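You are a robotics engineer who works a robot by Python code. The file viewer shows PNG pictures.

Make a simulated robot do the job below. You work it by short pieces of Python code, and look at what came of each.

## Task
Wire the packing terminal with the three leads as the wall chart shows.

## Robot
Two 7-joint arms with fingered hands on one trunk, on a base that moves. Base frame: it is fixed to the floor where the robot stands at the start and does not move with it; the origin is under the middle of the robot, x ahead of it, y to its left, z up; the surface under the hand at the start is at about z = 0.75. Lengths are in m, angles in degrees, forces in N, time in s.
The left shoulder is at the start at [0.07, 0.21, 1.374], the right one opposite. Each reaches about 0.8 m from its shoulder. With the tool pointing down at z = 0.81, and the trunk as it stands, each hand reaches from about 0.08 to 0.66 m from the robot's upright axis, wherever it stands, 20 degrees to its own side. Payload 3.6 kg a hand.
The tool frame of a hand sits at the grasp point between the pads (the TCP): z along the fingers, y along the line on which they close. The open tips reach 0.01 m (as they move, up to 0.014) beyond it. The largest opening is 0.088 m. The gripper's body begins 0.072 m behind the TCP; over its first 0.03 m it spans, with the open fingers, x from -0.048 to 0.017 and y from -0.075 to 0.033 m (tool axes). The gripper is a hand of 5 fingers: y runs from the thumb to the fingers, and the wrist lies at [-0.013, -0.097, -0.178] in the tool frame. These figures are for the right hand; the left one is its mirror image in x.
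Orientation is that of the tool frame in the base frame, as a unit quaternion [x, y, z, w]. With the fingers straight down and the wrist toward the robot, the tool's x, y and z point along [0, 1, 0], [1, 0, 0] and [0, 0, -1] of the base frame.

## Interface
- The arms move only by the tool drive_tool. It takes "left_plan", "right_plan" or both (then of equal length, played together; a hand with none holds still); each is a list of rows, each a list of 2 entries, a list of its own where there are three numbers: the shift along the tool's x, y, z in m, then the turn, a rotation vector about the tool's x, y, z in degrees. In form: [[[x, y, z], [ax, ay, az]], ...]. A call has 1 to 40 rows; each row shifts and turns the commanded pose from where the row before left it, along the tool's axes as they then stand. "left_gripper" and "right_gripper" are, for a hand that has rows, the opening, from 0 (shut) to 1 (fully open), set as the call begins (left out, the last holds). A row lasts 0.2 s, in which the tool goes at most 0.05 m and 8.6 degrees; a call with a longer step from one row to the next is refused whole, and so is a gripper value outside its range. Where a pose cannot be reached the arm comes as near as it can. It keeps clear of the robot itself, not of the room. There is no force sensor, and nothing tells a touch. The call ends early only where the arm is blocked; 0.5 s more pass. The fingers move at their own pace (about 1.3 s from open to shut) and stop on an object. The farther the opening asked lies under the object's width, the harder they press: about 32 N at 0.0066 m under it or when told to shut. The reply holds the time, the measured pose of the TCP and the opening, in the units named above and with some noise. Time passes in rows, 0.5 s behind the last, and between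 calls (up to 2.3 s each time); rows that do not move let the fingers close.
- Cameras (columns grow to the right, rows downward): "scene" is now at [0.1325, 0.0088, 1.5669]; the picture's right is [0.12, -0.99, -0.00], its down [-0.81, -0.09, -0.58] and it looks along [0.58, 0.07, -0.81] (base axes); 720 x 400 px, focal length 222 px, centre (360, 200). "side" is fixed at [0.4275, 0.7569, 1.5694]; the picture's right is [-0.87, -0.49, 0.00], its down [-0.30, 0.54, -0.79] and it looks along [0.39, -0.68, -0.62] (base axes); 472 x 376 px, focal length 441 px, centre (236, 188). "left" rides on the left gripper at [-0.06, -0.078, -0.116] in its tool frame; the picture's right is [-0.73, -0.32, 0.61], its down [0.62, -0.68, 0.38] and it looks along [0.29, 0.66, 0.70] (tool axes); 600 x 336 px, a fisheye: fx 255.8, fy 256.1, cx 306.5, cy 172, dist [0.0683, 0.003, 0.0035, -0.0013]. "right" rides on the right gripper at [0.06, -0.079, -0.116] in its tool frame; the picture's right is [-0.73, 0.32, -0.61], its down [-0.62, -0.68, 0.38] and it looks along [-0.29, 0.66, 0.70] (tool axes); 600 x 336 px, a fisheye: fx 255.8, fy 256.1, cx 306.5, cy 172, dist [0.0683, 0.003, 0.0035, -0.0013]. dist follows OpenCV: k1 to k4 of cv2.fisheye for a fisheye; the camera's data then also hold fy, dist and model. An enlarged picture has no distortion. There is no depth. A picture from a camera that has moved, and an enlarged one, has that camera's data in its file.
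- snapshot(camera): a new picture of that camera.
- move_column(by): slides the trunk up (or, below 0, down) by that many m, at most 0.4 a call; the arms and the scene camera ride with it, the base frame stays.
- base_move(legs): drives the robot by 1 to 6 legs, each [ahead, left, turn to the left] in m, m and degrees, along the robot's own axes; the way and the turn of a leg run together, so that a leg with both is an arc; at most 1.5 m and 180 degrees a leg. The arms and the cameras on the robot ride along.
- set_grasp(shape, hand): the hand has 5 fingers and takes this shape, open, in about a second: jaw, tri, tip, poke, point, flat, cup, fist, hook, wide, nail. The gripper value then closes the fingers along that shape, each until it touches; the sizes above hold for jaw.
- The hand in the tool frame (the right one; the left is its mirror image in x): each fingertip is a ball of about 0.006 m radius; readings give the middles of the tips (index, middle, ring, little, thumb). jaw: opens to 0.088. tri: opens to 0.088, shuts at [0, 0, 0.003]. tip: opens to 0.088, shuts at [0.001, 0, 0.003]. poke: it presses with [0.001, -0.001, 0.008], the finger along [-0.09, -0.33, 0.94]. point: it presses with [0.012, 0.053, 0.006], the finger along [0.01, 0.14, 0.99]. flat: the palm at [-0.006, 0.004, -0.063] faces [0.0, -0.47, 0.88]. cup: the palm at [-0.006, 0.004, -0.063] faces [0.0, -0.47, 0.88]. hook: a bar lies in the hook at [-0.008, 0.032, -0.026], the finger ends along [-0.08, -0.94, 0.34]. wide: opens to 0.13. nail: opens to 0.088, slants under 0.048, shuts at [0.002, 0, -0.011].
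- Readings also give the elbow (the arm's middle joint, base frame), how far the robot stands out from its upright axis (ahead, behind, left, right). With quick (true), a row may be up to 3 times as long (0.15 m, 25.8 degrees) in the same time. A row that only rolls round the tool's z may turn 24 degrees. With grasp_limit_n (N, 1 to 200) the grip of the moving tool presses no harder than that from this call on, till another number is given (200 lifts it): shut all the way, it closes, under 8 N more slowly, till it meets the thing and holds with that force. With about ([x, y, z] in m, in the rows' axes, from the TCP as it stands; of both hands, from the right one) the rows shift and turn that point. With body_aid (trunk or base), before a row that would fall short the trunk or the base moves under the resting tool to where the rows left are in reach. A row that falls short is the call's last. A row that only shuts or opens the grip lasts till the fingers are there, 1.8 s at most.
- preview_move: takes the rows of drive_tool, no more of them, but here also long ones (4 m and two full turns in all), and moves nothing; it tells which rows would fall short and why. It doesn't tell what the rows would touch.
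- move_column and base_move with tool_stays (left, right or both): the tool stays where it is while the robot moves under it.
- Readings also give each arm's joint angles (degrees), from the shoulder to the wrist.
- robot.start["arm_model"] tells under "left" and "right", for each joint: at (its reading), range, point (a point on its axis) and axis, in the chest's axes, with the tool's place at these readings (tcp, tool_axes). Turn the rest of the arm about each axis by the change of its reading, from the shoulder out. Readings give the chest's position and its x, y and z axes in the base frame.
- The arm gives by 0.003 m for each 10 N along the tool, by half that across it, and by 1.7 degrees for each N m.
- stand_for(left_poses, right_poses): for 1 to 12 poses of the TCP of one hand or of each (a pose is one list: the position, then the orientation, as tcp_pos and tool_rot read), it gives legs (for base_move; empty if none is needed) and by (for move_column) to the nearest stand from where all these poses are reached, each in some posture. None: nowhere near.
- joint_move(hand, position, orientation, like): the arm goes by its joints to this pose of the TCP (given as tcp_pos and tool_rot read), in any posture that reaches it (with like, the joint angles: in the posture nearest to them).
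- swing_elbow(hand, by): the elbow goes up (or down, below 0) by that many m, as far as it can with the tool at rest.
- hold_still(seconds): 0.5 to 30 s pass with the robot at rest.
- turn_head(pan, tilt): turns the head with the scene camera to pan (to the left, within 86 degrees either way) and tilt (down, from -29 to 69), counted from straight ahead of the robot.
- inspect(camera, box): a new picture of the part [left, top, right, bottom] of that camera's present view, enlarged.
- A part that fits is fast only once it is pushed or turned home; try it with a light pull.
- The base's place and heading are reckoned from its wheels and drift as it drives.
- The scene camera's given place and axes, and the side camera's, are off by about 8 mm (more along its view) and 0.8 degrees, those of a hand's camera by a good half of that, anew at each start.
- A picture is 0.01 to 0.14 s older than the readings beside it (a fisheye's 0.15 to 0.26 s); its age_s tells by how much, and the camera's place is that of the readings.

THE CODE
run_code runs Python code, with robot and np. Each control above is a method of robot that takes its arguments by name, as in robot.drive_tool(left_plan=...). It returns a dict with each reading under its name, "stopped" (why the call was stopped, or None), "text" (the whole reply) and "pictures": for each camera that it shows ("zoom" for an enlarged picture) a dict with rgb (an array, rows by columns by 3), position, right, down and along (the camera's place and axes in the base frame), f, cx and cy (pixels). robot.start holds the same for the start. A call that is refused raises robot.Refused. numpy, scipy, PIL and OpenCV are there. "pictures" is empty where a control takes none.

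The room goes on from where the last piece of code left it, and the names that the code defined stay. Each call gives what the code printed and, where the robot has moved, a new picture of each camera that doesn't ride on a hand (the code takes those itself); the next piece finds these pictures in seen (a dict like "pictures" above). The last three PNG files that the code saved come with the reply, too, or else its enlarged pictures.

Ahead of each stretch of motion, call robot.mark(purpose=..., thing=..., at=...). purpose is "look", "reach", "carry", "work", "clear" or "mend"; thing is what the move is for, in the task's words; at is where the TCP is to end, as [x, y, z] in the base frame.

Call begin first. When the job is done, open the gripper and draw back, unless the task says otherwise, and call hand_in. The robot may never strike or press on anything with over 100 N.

Request:
begin()

```text
The code runs in /workdir/runs/start0.
t: 0.0
left_tcp_pos: [0.545, 0.1596, 1.0947]
left_tool_rot: [0.707, 0.707, 0.0, 0.0]
left_width: 0.0879
left_shape: jaw
left_fingertips: [[-0.0053, 0.0491, 0.0025], [0.0098, 0.0503, 0.0031], [0.0229, 0.0502, 0.0005], [0.0362, 0.0475, -0.0159], [-0.0002, -0.0498, 0.0012]]
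left_joint angles: [53.3, 43.8, -62.6, 110.0, 34.5, -78.7, 58.9]
left_elbow: [0.2696, 0.4054, 1.2443]
right_tcp_pos: [0.4923, -0.2845, 1.0371]
right_tool_rot: [0.707, 0.707, 0.0, 0.0]
right_width: 0.0878
right_shape: jaw
right_fingertips: [[0.0054, 0.0493, 0.0021], [-0.0093, 0.0492, 0.0034], [-0.0229, 0.0494, 0.0008], [-0.0354, 0.0483, -0.016], [0.0003, -0.0506, 0.0015]]
right_joint angles: [11.7, 49.3, -21.2, 115.3, 30.8, -70.6, 34.8]
right_elbow: [0.1355, -0.4349, 1.1786]
trunk travel left (down, up): [-0.91, 0.03]
robot x, y, heading: [-0.0005, -0.0019, 0.2]
stands out: [0.609, 0.267, 0.477, 0.515]
chest position: [0.004, -0.0004, 1.3745]
chest axes: [[1.0, 0.0, -0.0025], [0.0, 1.0, 0.0003], [0.0025, -0.0003, 1.0]]
head pan, tilt: [6.7, 54.1]
at 0 s; pictures: scene, side
```

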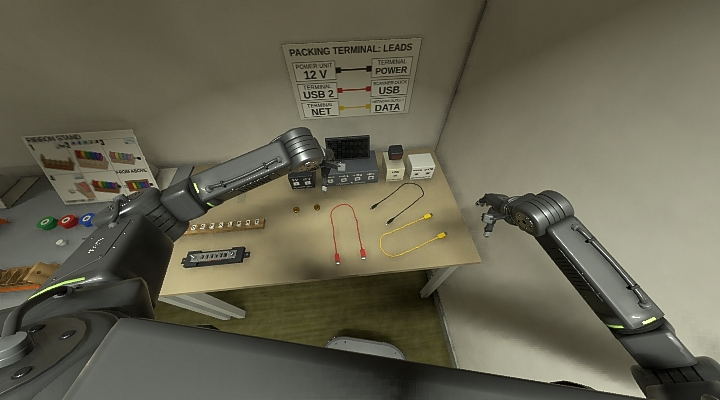

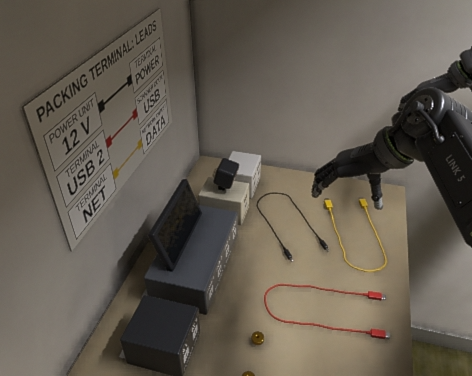

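```python
import numpy as np, json
from PIL import Image
print(robot.start.keys())
print(json.dumps(robot.start["arm_model"], default=str)[:3000])
def sv(p,name,scale=1):
    im=Image.fromarray(p["rgb"])
    if scale!=1: im=im.resize((int(im.width*scale),int(im.height*scale)),Image.LANCZOS)
    im.save(name)
for i,b in enumerate([[270,30,430,130],[280,125,440,215],[320,175,460,275]]):
    r=robot.inspect(camera="scene",box=b)
    p=r["pictures"]["zoom"]; print(p["rgb"].shape,{k:v for k,v in p.items() if k!="rgb"})
    sv(p,f"z{i}.png")
```

```text
dict_keys(['stopped', 'text', 't', 'left_tcp_pos', 'left_tool_rot', 'left_width', 'left_shape', 'left_fingertips', 'left_joint angles', 'left_elbow', 'right_tcp_pos', 'right_tool_rot', 'right_width', 'right_shape', 'right_fingertips', 'right_joint angles', 'right_elbow', 'trunk travel left (down, up)', 'robot x, y, heading', 'stands out', 'chest position', 'chest axes', 'head pan, tilt', 'pictures', 'arm_model'])
{"left": {"at": [53.32, 43.75, -62.61, 109.99, 34.46, -78.73, 58.88], "range": [[-66.0, 170.0], [-23.0, 147.0], [-147.0, 147.0], [2.0, 144.0], [-164.0, 164.0], [-81.0, 81.0], [-172.0, 172.0]], "point": [[0.0666, 0.1428, 0.0003], [0.0666, 0.2107, 0.0002], [0.12, 0.2744, -0.0394], [0.267, 0.4042, -0.1316], [0.3392, 0.3385, -0.1293], [0.4427, 0.1724, -0.0993], [0.4759, 0.1723, -0.1432]], "axis": [[0.0, -1.0, 0.0003], [0.5954, 0.0003, 0.8035], [-0.5804, -0.6914, 0.4303], [-0.273, -0.3326, -0.9027], [-0.5226, 0.839, -0.1511], [-0.6821, -0.5179, -0.5164], [-0.6038, 0.0004, 0.7971]], "slides": [false, false, false, false, false, false, false], "tcp": [0.54, 0.1596, -0.2769], "tool_axes": [[-0.0007, 1.0, -0.001], [1.0, 0.0007, 0.0025], [0.0025, -0.001, -1.0]]}, "right": {"at": [11.73, 49.28, -21.24, 115.32, 30.83, -70.58, 34.79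], "range": [[-66.0, 170.0], [-23.0, 147.0], [-147.0, 147.0], [2.0, 144.0], [-164.0, 164.0], [-81.0, 81.0], [-172.0, 172.0]], "point": [[0.0666, -0.1419, 0.0004], [0.0666, -0.2098, 0.0004], [0.079, -0.2796, -0.0584], [0.136, -0.4355, -0.1976], [0.2278, -0.4024, -0.1964], [0.3898, -0.2959, -0.1562], [0.4231, -0.2959, -0.2]], "axis": [[0.0, -1.0, 0.0003], [-0.9786, -0.0001, -0.2057], [0.1342, -0.7581, -0.6382], [0.2092, -0.6078, 0.766], [0.8181, 0.5379, 0.2033], [0.4542, -0.8213, 0.3452], [0.6046, -0.0005, -0.7965]], "slides": [false, false, false, false, false, false, false], "tcp": [0.4873, -0.2834, -0.3337], "tool_axes": [[0.0004, 1.0, -0.0003], [1.0, -0.0004, 0.0035], [0.0035, -0.0003, -1.0]]}}
(400, 720, 3) {'position': array([0.1325, 0.0088, 1.5669]), 'right': array([ 1.170e-01, -9.931e-01, -6.000e-04]), 'down': array([-0.8055, -0.0946, -0.5849]), 'along': array([ 0.5809,  0.0689, -0.8111]), 'f': 888.5, 'cx': 400.0, 'cy': 680.0, 'age_s': 0.037}
(400, 720, 3) {'position': array([0.1325, 0.0088, 1.5669]), 'right': array([ 1.170e-01, -9.931e-01, -6.000e-04]), 'down': array([-0.8055, -0.0946, -0.5849]), 'along': array([ 0.5809,  0.0689, -0.8111]), 'f': 987.3, 'cx': 360.0, 'cy': 333.3, 'age_s': 0.037}
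(400, 720, 3) {'position': array([0.1325, 0.0088, 1.5669]), 'right': array([ 1.170e-01, -9.931e-01, -6.000e-04]), 'down': array([-0.8055, -0.0946, -0.5849]), 'along': array([ 0.5809,  0.0689, -0.8111]), 'f': 888.5, 'cx': 240.0, 'cy': 100.0, 'age_s': 0.037}
at 0 s; pictures: z0.png, z1.png, z2.png
```

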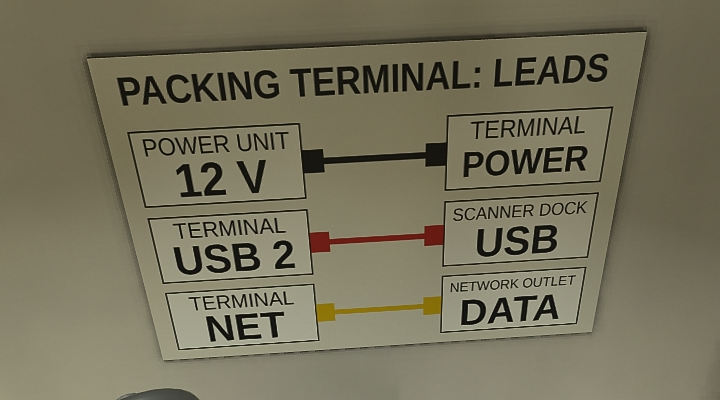

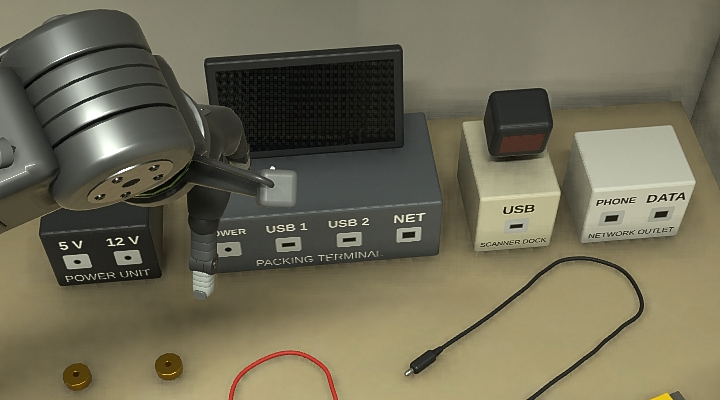

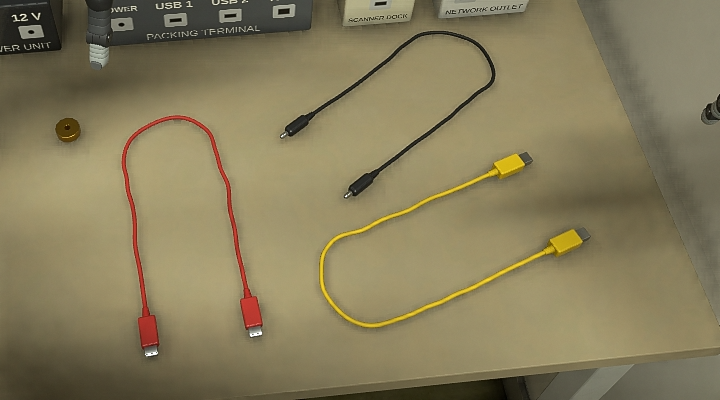

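```python
Z={}
def zoom(cam,box,name):
    r=robot.inspect(camera=cam,box=box)
    p=r["pictures"]["zoom"]; Z[name]=p
    sv(p,name+".png",1.5 if p["rgb"].shape[1]<700 else 1.4)
    print(name,p["rgb"].shape,p["f"],p["cx"],p["cy"])
    return p
zoom("scene",[325,235,385,270],"red_plugs")
zoom("scene",[405,208,465,243],"yel_plugs")
zoom("scene",[355,195,415,230],"blk_plugs")
```

```text
red_plugs (400, 720, 3) 2538.7 417.1 -400.0
yel_plugs (400, 720, 3) 2538.7 -497.1 -91.4
blk_plugs (400, 720, 3) 2538.7 74.3 57.1
at 0 s; pictures: red_plugs.png, yel_plugs.png, blk_plugs.png
```

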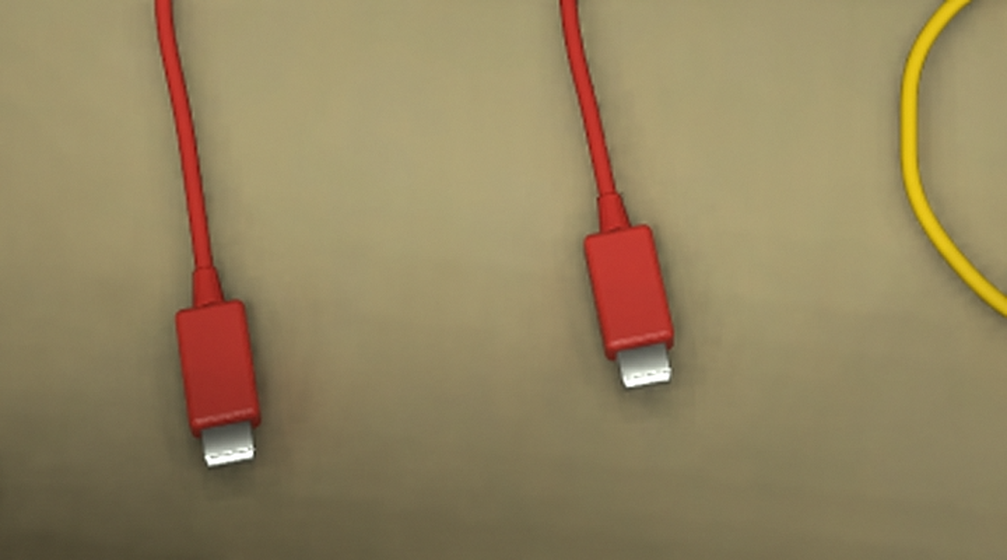

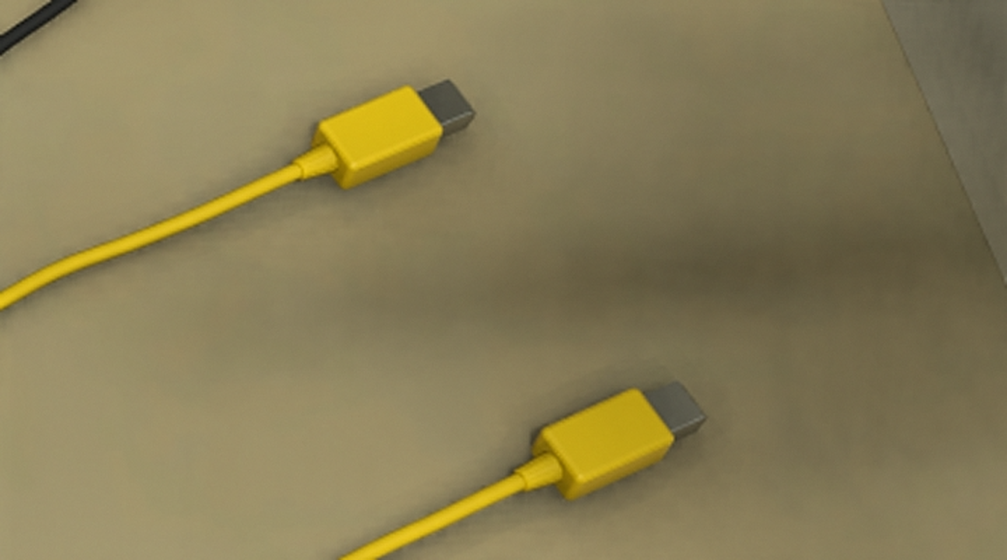

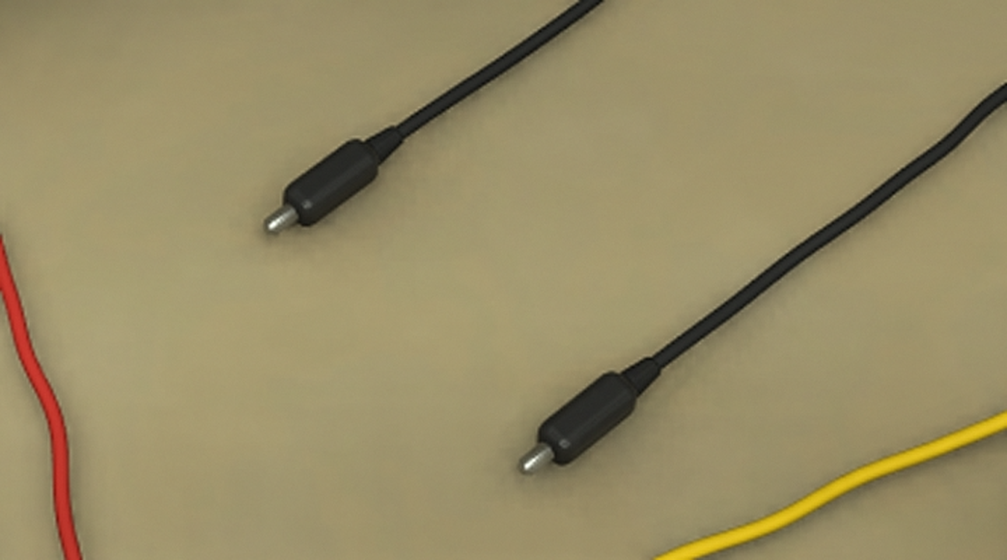

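```python
zoom("scene",[282,160,342,195],"s1")
zoom("scene",[325,160,385,195],"s2")
zoom("scene",[380,155,440,190],"s3")
```

```text
s1 (400, 720, 3) 2538.7 908.6 457.1
s2 (400, 720, 3) 2538.7 417.1 457.1
s3 (400, 720, 3) 2538.7 -211.4 514.3
at 0 s; pictures: s1.png, s2.png, s3.png
```

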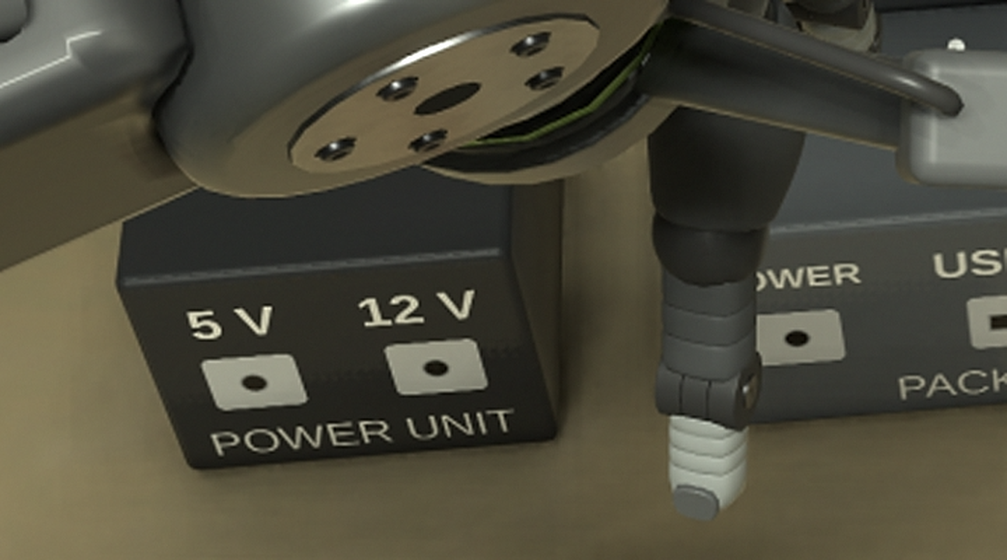

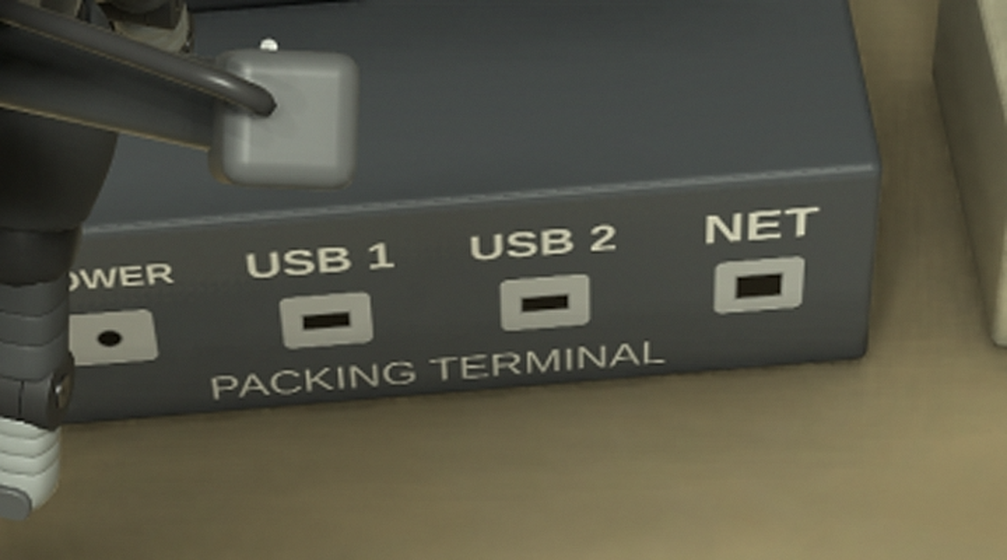

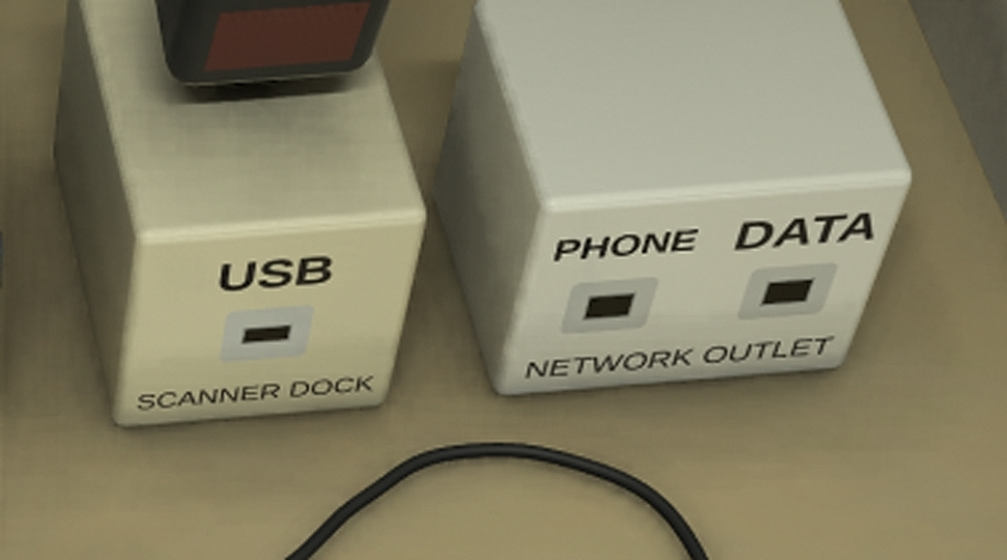

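```python
zoom("side",[330,275,410,345],"side_red")
zoom("side",[270,185,390,275],"side_yel")
zoom("side",[150,150,290,376],"side_sock")
```

```text
side_red (376, 472, 3) 2367.4 -483.8 -467.3
side_yel (376, 472, 3) 1733.6 -133.7 22.8
side_sock (376, 472, 3) 733.3 262.6 63.2
at 0 s; pictures: side_red.png, side_yel.png, side_sock.png
```

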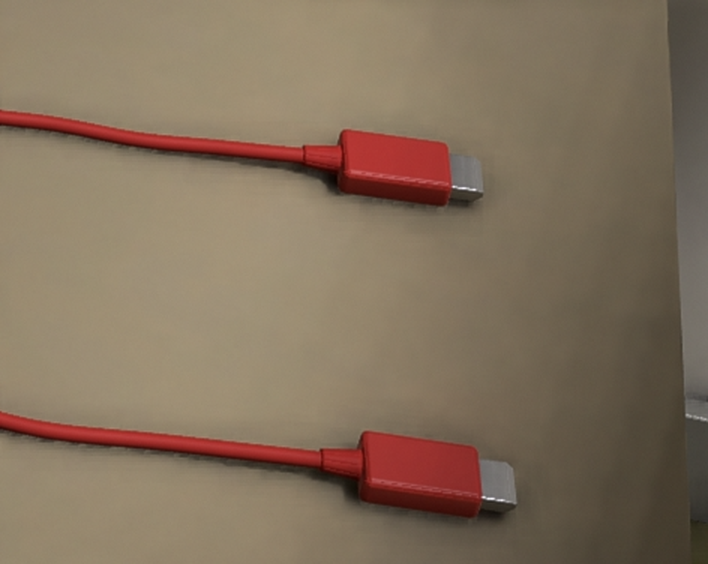

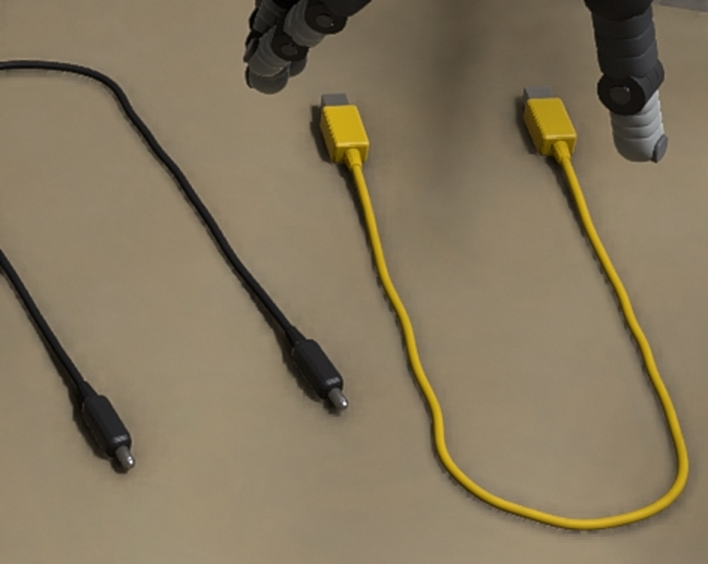

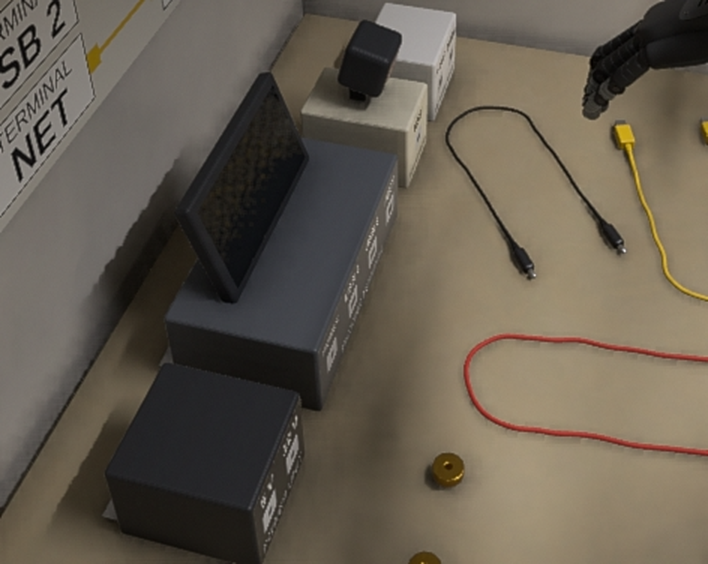

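```python
import cv2
from scipy.spatial.transform import Rotation as Rot
rl=robot.snapshot(camera="left"); rr=robot.snapshot(camera="right")
PL0=rl["pictures"]["left"]; PR0=rr["pictures"]["right"]
for p in (PL0,PR0): print({k:v for k,v in p.items() if k!="rgb"})
sv(PL0,"l.png",1.8); sv(PR0,"r.png",1.8)
def ray(p,u,v):
    if "dist" in p and p.get("model","")!="pinhole" and p["dist"] is not None:
        K=np.array([[p["f"],0,p["cx"]],[0,p.get("fy",p["f"]),p["cy"]],[0,0,1.]])
        x,y=cv2.fisheye.undistortPoints(np.array([[[u,v]]],float),K,np.array(p["dist"],float))[0,0]
    else:
        x=(u-p["cx"])/p["f"]; y=(v-p["cy"])/p["f"]
    d=np.array(p["right"])*x+np.array(p["down"])*y+np.array(p["along"])
    return np.array(p["position"],float),d/np.linalg.norm(d)
def onz(p,u,v,z):
    o,d=ray(p,u,v); return o+d*(z-o[2])/d[2]
def onplane(p,u,v,n,c):
    o,d=ray(p,u,v); n=np.array(n,float); return o+d*(c-o@n)/(d@n)
def tri(rs):
    A=np.zeros((3,3)); b=np.zeros(3)
    for o,d in rs:
        M=np.eye(3)-np.outer(d,d); A+=M; b+=M@o
    X=np.linalg.solve(A,b)
    return X,[np.linalg.norm(np.cross(X-o,d)) for o,d in rs]
np.set_printoptions(precision=4,suppress=True,linewidth=150)
s=1.4; t=1.5
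def R(name,u,v):
    sc=1.5 if Z[name]["rgb"].shape[1]<700 else 1.4
    return ray(Z[name],u/sc,v/sc)
pairs={"red1 tipmid":(("red_plugs",230,455),("side_red",515,480)),
"red2 tipmid":(("red_plugs",646,375),("side_red",483,172)),
"red1 boot":(("red_plugs",204,268),("side_red",322,458)),
"red2 boot":(("red_plugs",609,194),("side_red",304,154)),
"yel1 boot":(("yel_plugs",298,170),("side_yel",356,167)),
"yel2 boot":(("yel_plugs",520,478),("side_yel",565,160)),
"blk1 tip":(("blk_plugs",270,227),("side_yel",128,464)),
"blk2 tip":(("blk_plugs",526,466),("side_yel",342,404)),
"blk1 boot":(("blk_plugs",400,132),("side_yel",84,385)),
"blk2 boot":(("blk_plugs",657,364),("side_yel",294,334))}
for k,(a,b) in pairs.items():
    print(k,*tri([R(*a),R(*b)]))
```

```text
{'position': array([0.4672, 0.0979, 1.2124]), 'right': array([-0.3242, -0.7262, -0.6062]), 'down': array([-0.6823,  0.6233, -0.3818]), 'along': array([ 0.6552,  0.2898, -0.6976]), 'f': 255.8, 'cx': 306.5, 'cy': 172.0, 'fy': 256.1, 'dist': array([ 0.0683,  0.003 ,  0.0035, -0.0013]), 'model': 'fisheye', 'age_s': 0.155}
{'position': array([ 0.4125, -0.2238,  1.1543]), 'right': array([ 0.3237, -0.7258,  0.6069]), 'down': array([-0.6825, -0.6233, -0.3815]), 'along': array([ 0.6552, -0.2908, -0.6972]), 'f': 255.8, 'cx': 306.5, 'cy': 172.0, 'fy': 256.1, 'dist': array([ 0.0683,  0.003 ,  0.0035, -0.0013]), 'model': 'fisheye', 'age_s': 0.238}
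red1 tipmid [0.4125 0.127  0.7517] [np.float64(0.0027728446279480633), np.float64(0.002772844627947883)]
red2 tipmid [0.4445 0.0319 0.7512] [np.float64(0.001604266696478348), np.float64(0.0016042666964784056)]
red1 boot [0.4588 0.1421 0.7475] [np.float64(0.0030501663574527), np.float64(0.0030501663574526226)]
red2 boot [0.4912 0.0461 0.7461] [np.float64(0.0018405282219316102), np.float64(0.0018405282219315059)]
yel1 boot [ 0.659  -0.2002  0.7397] [np.float64(0.0012553347530986025), np.float64(0.001255334753098593)]
yel2 boot [ 0.5718 -0.2517  0.7423] [np.float64(0.0014962915999718622), np.float64(0.0014962915999718388)]
blk1 tip [0.6796 0.0276 0.7386] [np.float64(0.0010970439030550296), np.float64(0.0010970439030551667)]
blk2 tip [ 0.6109 -0.0471  0.7416] [np.float64(0.00020814747159727168), np.float64(0.00020814747159717228)]
blk1 boot [ 0.7158 -0.0061  0.7385] [np.float64(0.0014646878821958451), np.float64(0.0014646878821959238)]
blk2 boot [ 0.6464 -0.0805  0.7396] [np.float64(0.0015219967699189416), np.float64(0.0015219967699192025)]
at 0 s; pictures: l.png, r.png
```

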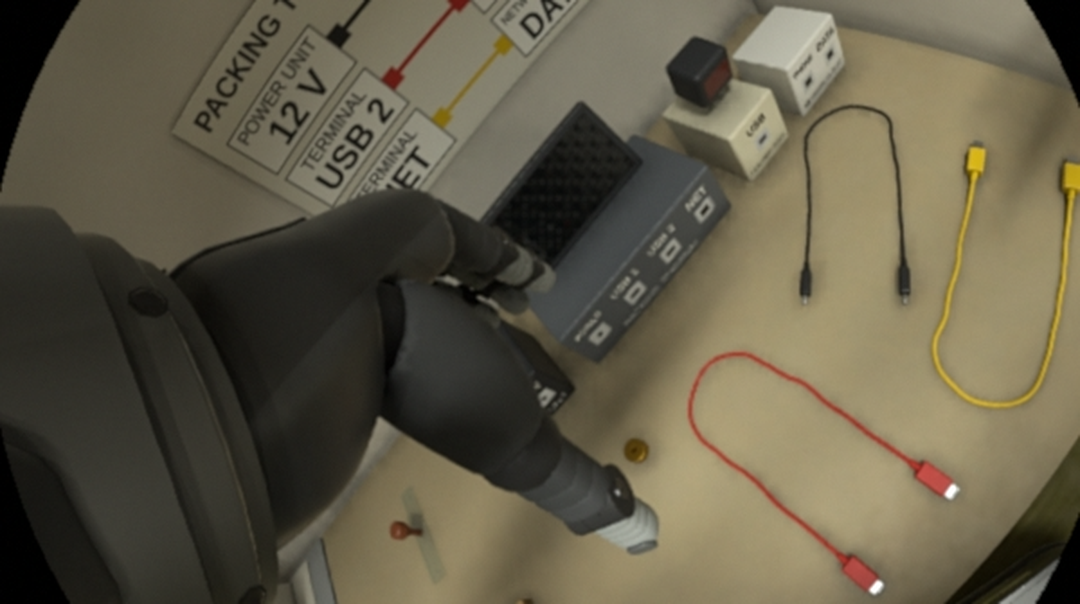

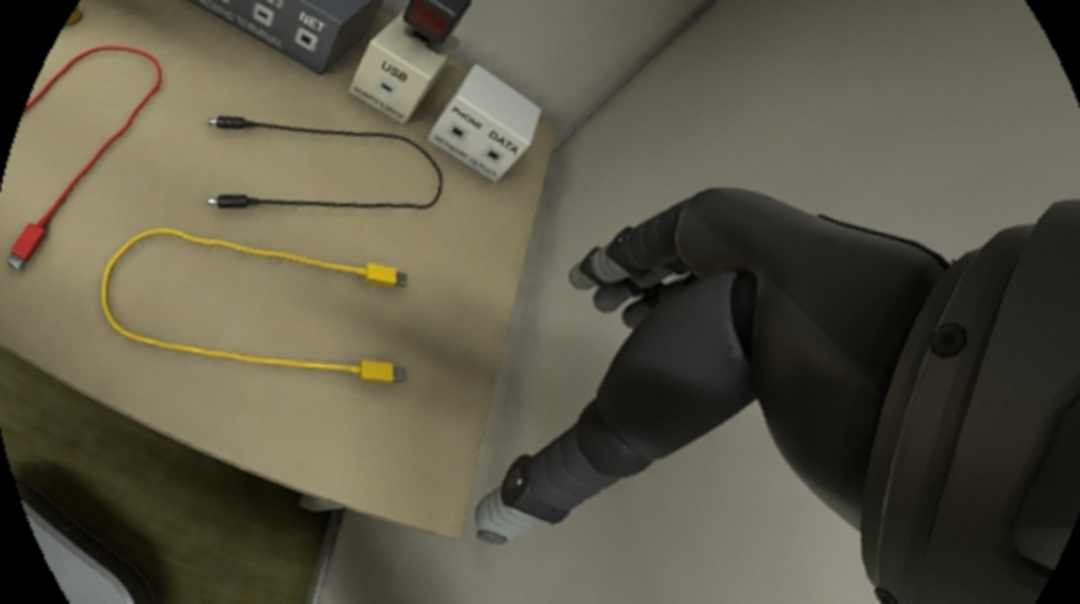

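```python
def proj(p,X):
    X=np.atleast_2d(np.array(X,float))-np.array(p["position"])
    c=np.stack([X@np.array(p["right"]),X@np.array(p["down"]),X@np.array(p["along"])],-1)
    if p.get("model")=="fisheye":
        r=np.hypot(c[:,0],c[:,1]); th=np.arctan2(r,c[:,2]); k=p["dist"]
        td=th*(1+k[0]*th**2+k[1]*th**4+k[2]*th**6+k[3]*th**8)
        r=np.maximum(r,1e-12)
        return np.stack([p["cx"]+p["f"]*td*c[:,0]/r,p["cy"]+p["fy"]*td*c[:,1]/r],-1)
    return np.stack([p["cx"]+p["f"]*c[:,0]/c[:,2],p["cy"]+p["f"]*c[:,1]/c[:,2]],-1)
def topdown(p,z,x0,x1,y0,y1,res=0.001,grid=0.05):
    xs=np.arange(x1,x0,-res); ys=np.arange(y1,y0,-res)
    YY,XX=np.meshgrid(ys,xs)
    uv=proj(p,np.stack([XX.ravel(),YY.ravel(),np.full(XX.size,z)],-1)).reshape(*XX.shape,2).astype(np.float32)
    im=cv2.remap(p["rgb"],uv[...,0],uv[...,1],cv2.INTER_CUBIC)
    if grid:
        ov=im.copy()
        for x in np.arange(np.ceil(x0/grid)*grid,x1,grid):
            r=int(round((x1-x)/res)); cv2.line(ov,(0,r),(im.shape[1],r),(0,255,255),1); cv2.putText(im,f"{x:.2f}",(2,r-2),0,0.4,(255,255,255),1);cv2.putText(ov,f"{x:.2f}",(2,r-2),0,0.4,(255,255,255),1)
        for y in np.arange(np.ceil(y0/grid)*grid,y1,grid):
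            c=int(round((y1-y)/res)); cv2.line(ov,(c,0),(c,im.shape[0]),(0,255,255),1); cv2.putText(im,f"{y:.2f}",(c+2,12),0,0.4,(255,255,255),1);cv2.putText(ov,f"{y:.2f}",(c+2,12),0,0.4,(255,255,255),1)
        im=cv2.addWeighted(im,0.75,ov,0.25,0)
    return im
p=robot.inspect(camera="scene",box=[240,130,500,290])["pictures"]["zoom"]; Z["wide"]=p
Image.fromarray(topdown(p,0.75,0.3,1.1,-0.5,0.5,0.0009)).save("top.png")
sv(p,"wide.png",1.5)
```

```text
at 0 s; pictures: top.png, wide.png
```

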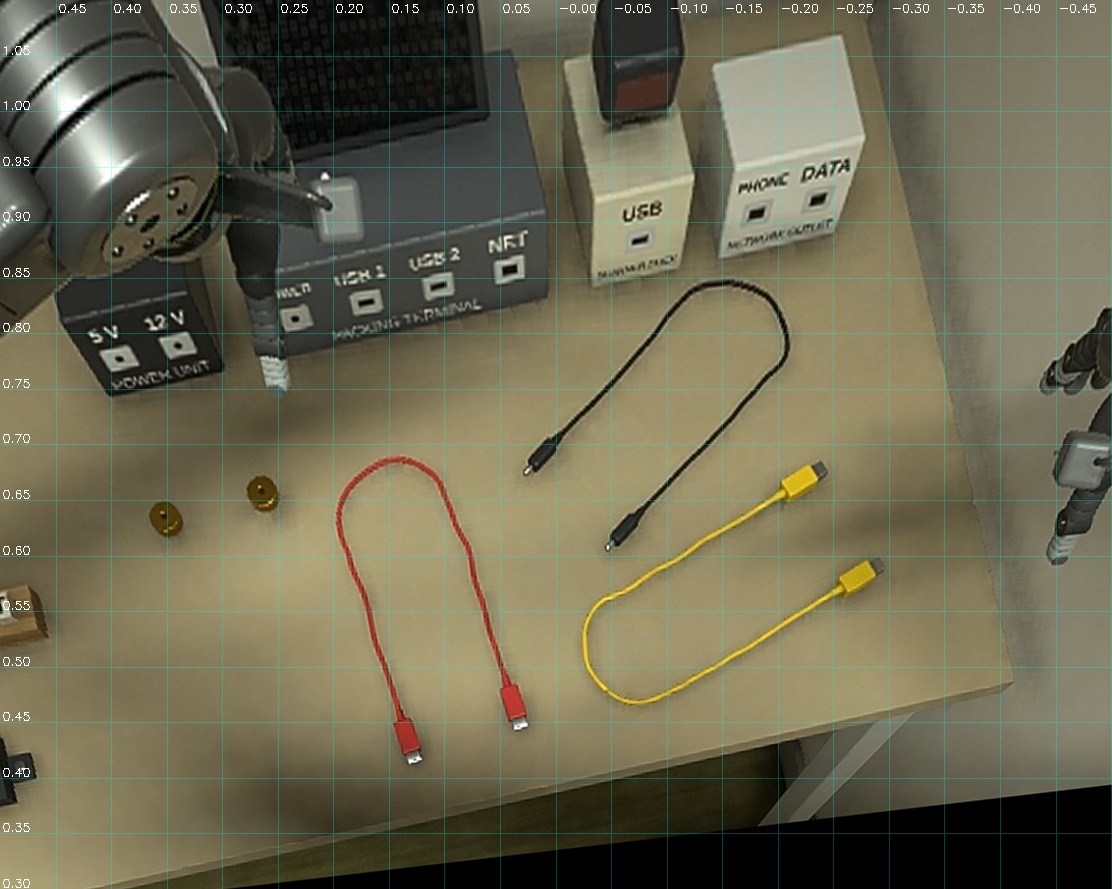

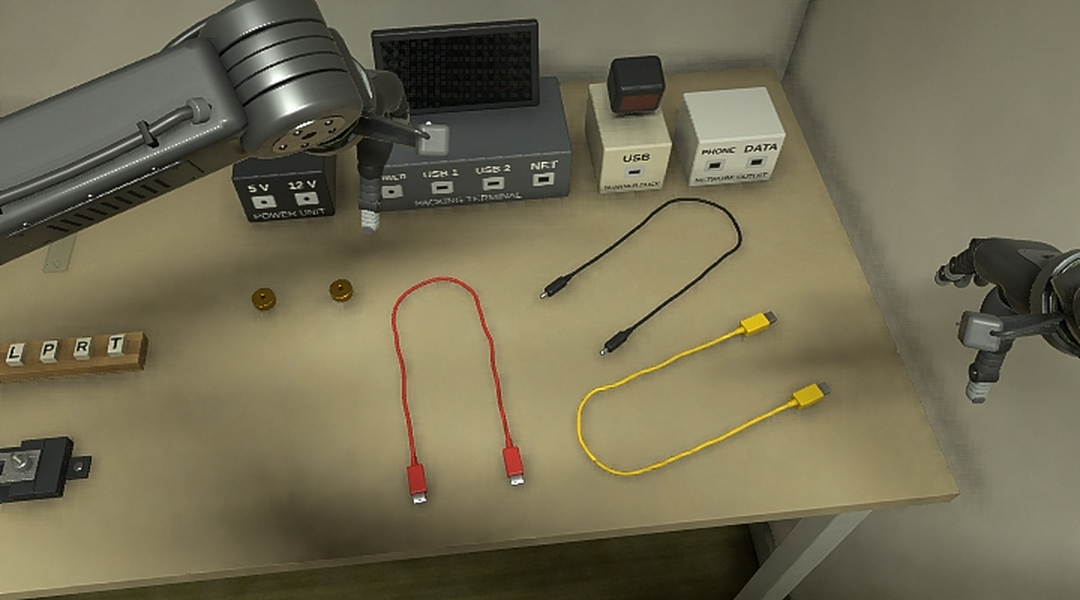

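```python
for i in range(5):
    r=robot.snapshot(camera="right"); p=r["pictures"]["right"]
    print(r["t"] if "t" in r else None,r.get("right_tcp_pos"),r.get("right_tool_rot"),p["position"],p["along"],p["right"])
print(r.keys()); print(r["text"])
p=zoom("right",[110,0,310,112],"R_sock"); print({k:v for k,v in p.items() if k!="rgb"})
p=zoom("left",[290,0,480,210],"L_sock")
p=robot.inspect(camera="scene",box=[150,240,520,400])["pictures"]["zoom"]; Z["floor"]=p; sv(p,"floor.png",1.4)
```

```text
None None None [ 0.4125 -0.2238  1.1543] [ 0.6552 -0.2908 -0.6972] [ 0.3237 -0.7258  0.6069]
None None None [ 0.4125 -0.2238  1.1543] [ 0.6552 -0.2908 -0.6972] [ 0.3237 -0.7258  0.6069]
None None None [ 0.4125 -0.2238  1.1543] [ 0.6552 -0.2908 -0.6972] [ 0.3237 -0.7258  0.6069]
None None None [ 0.4125 -0.2238  1.1543] [ 0.6552 -0.2908 -0.6972] [ 0.3237 -0.7258  0.6069]
None None None [ 0.4125 -0.2238  1.1543] [ 0.6552 -0.2908 -0.6972] [ 0.3237 -0.7258  0.6069]
dict_keys(['stopped', 'text', 'taken', 'pictures'])
taken
R_sock (600, 600, 3) 554.0 591.3 624.2
{'position': array([ 0.4125, -0.2238,  1.1543]), 'right': array([ 0.3237, -0.7258,  0.6069]), 'down': array([-0.6825, -0.6233, -0.3815]), 'along': array([ 0.6552, -0.2908, -0.6972]), 'f': 554.0, 'cx': 591.3, 'cy': 624.2, 'age_s': 0.238}
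L_sock (600, 600, 3) 566.2 66.3 503.5
at 0 s; pictures: R_sock.png, L_sock.png, floor.png
```

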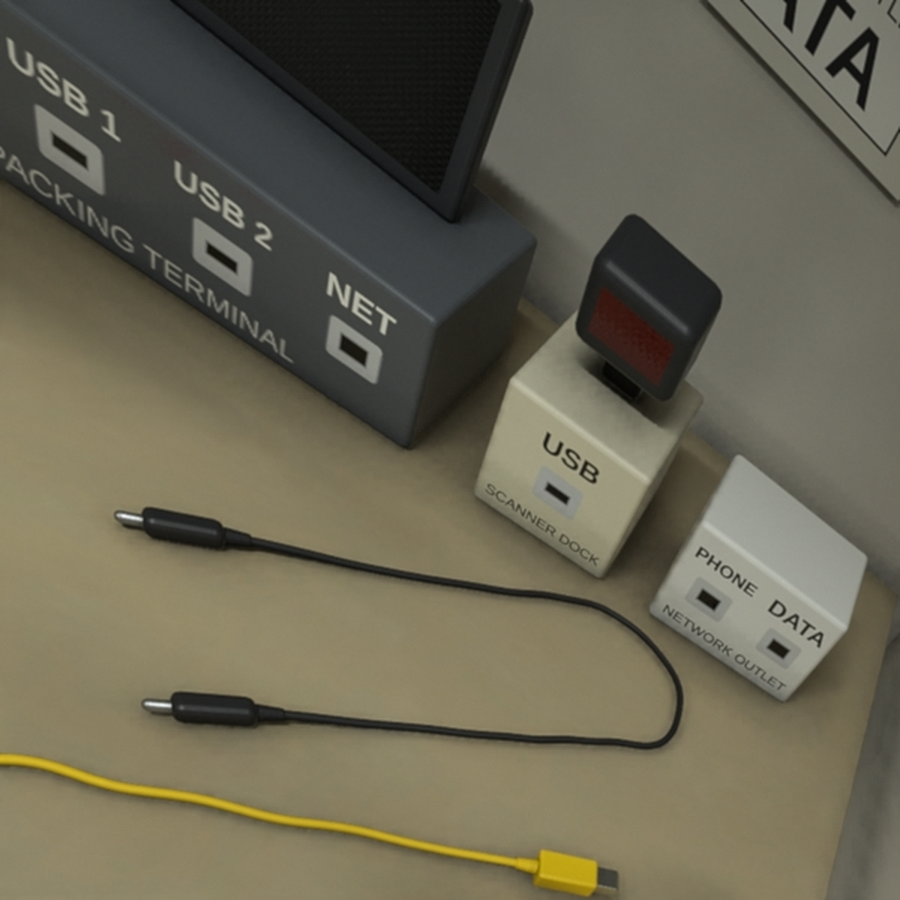

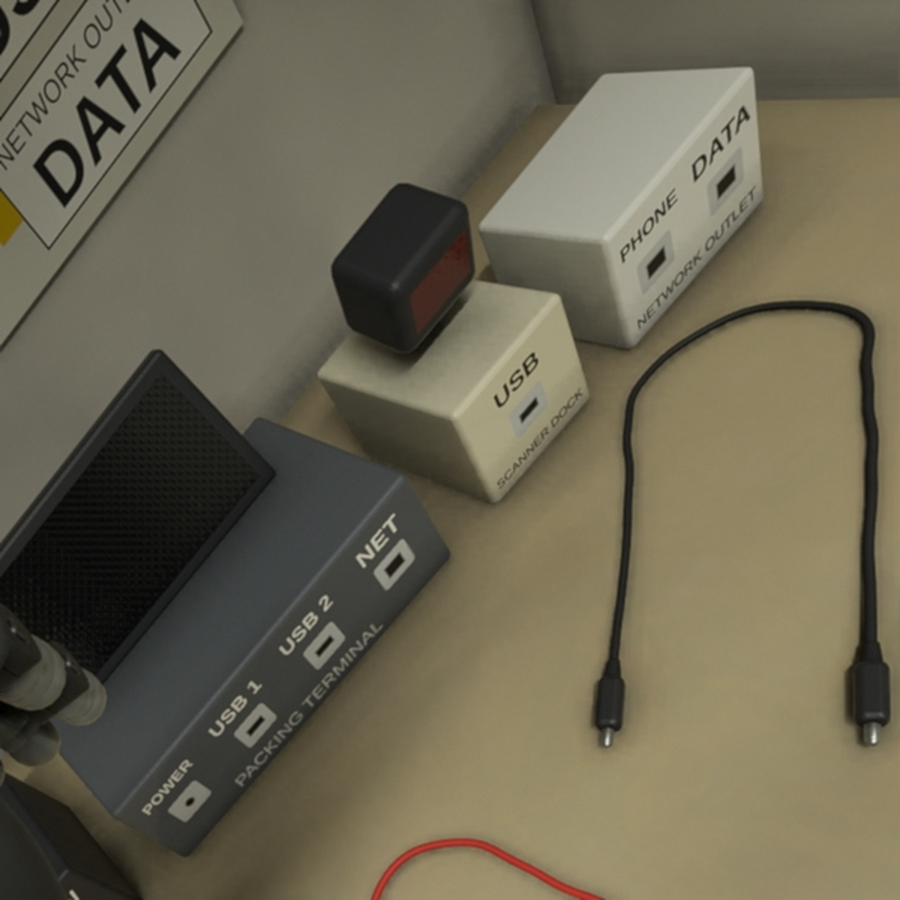

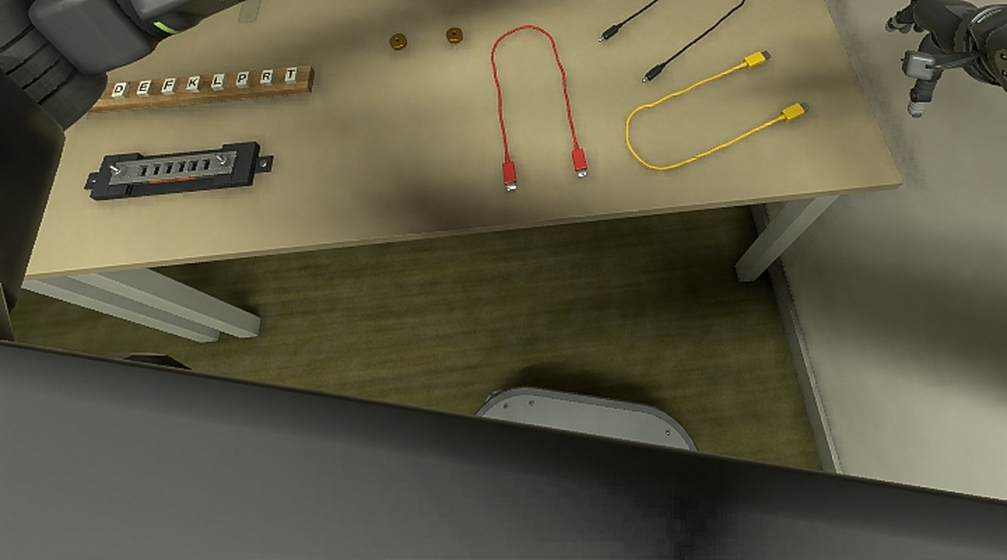

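```python
from scipy.optimize import least_squares
from scipy import ndimage as ndi
def sc_of(name): return 1.5 if Z[name]["rgb"].shape[1]<700 else 1.4
def px(name,u,v):
    s=sc_of(name); return (u+0.5)/s-0.5,(v+0.5)/s-0.5
def dark_centroid(p,u,v,rad):
    g=p["rgb"].astype(float).mean(-1)
    u0,v0=int(round(u)),int(round(v)); a=max(0,v0-rad); b=max(0,u0-rad)
    w=g[a:v0+rad+1,b:u0+rad+1]
    lo=g[v0-1:v0+2,u0-1:u0+2].min(); hi=np.percentile(w,85)
    m=w<(lo+hi)/2
    lab,n=ndi.label(m); l=lab[v0-a,u0-b]
    if l==0: return u,v,0
    mm=ndi.binary_dilation(lab==l,iterations=1)
    wt=np.clip((hi-w)/(hi-lo),0,1); wt=np.clip((wt-0.25)/0.5,0,1)*mm
    cy,cx=ndi.center_of_mass(wt)
    return cx+b,cy+a,wt.sum()
OBS=[]  # cam, picture name, point, u,v, sigma px
def add(cam,name,d,cent=False,rad=22,sig=1.5):
    for k,(u,v) in d.items():
        u,v=px(name,u,v)
        if cent:
            u2,v2,a=dark_centroid(Z[name],u,v,rad)
            print(name,k,round(u2-u,1),round(v2-v,1),round(a))
            if np.hypot(u2-u,v2-v)<3: u,v=u2,v2
        OBS.append((cam,name,k,u,v,sig))
add("scene","s1",{"5V":(254,382),"12V":(436,368)},True,16,0.7)
add("scene","s2",{"POWER":(109,338),"USB1":(326,321),"USB2":(545,303),"NET":(759,286)},True,22,0.7)
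add("scene","s3",{"USB":(266,334),"PHONE":(609,306),"DATA":(786,292)},True,22,0.7)
add("right","R_sock",{"USB1":(70,150),"USB2":(222,258),"NET":(354,349),"USB":(557,493),"PHONE":(708,599),"DATA":(778,649)},True,14,0.5)
add("left","L_sock",{"POWER":(190,801),"USB1":(256,724),"USB2":(325,646),"NET":(396,566),"USB":(529,410),"PHONE":(656,262),"DATA":(726,181)},True,12,0.5)
add("scene","blk_plugs",{"b1boot":(400,132),"b2boot":(657,364),"b1tip":(269,229),"b2tip":(524,468)},sig=2)
add("right","R_sock",{"b1boot":(252,544),"b2boot":(286,715),"y1boot":(518,864),"b1tip":(116,517),"b2tip":(143,705)})
add("left","L_sock",{"b1boot":(614,660),"b2boot":(869,645),"b1tip":(606,743),"b2tip":(871,740)})
add("side","side_yel",{"b1boot":(84,385),"b2boot":(294,334),"y1boot":(356,167),"y2boot":(565,160),"b1tip":(128,464),"b2tip":(342,404)})
add("scene","yel_plugs",{"y1boot":(298,170),"y2boot":(520,478)},sig=2)
add("scene","red_plugs",{"r1boot":(204,268),"r2boot":(609,194)},sig=2)
add("side","side_red",{"r1boot":(322,458),"r2boot":(304,154)})
zoom("left",[450,240,550,335],"L_red"); zoom("right",[180,130,260,230],"R_yel"); zoom("side",[170,270,250,370],"side_pw")
```

```text
s1 5V 0.1 0.5 155
s1 12V 0.1 -0.1 152
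s2 POWER 0.2 0.1 148
s2 USB1 0.2 -0.3 327
s2 USB2 0.1 -0.1 324
s2 NET 0.0 -0.4 495
s3 USB 0.3 -0.1 317
s3 PHONE 0.2 -0.0 488
s3 DATA 1.2 -0.3 483
R_sock USB1 -0.6 0.3 183
R_sock USB2 -0.5 -0.4 146
R_sock NET -0.7 0.6 191
R_sock USB -0.1 0.1 86
R_sock PHONE -0.0 0.3 114
R_sock DATA -0.1 -0.3 100
L_sock POWER -0.3 0.3 19
L_sock USB1 -0.5 1.0 49
L_sock USB2 -0.6 -0.1 52
L_sock NET -1.2 -0.8 91
L_sock USB -0.3 -0.3 62
L_sock PHONE -0.1 0.3 116
L_sock DATA -0.2 0.4 120
L_red (600, 600, 3) 706.8 -442.0 -153.0
R_yel (600, 600, 3) 1420.6 811.4 250.8
side_pw (376, 472, 3) 1657.2 333.8 -308.3
at 0 s; pictures: L_red.png, R_yel.png, side_pw.png
```

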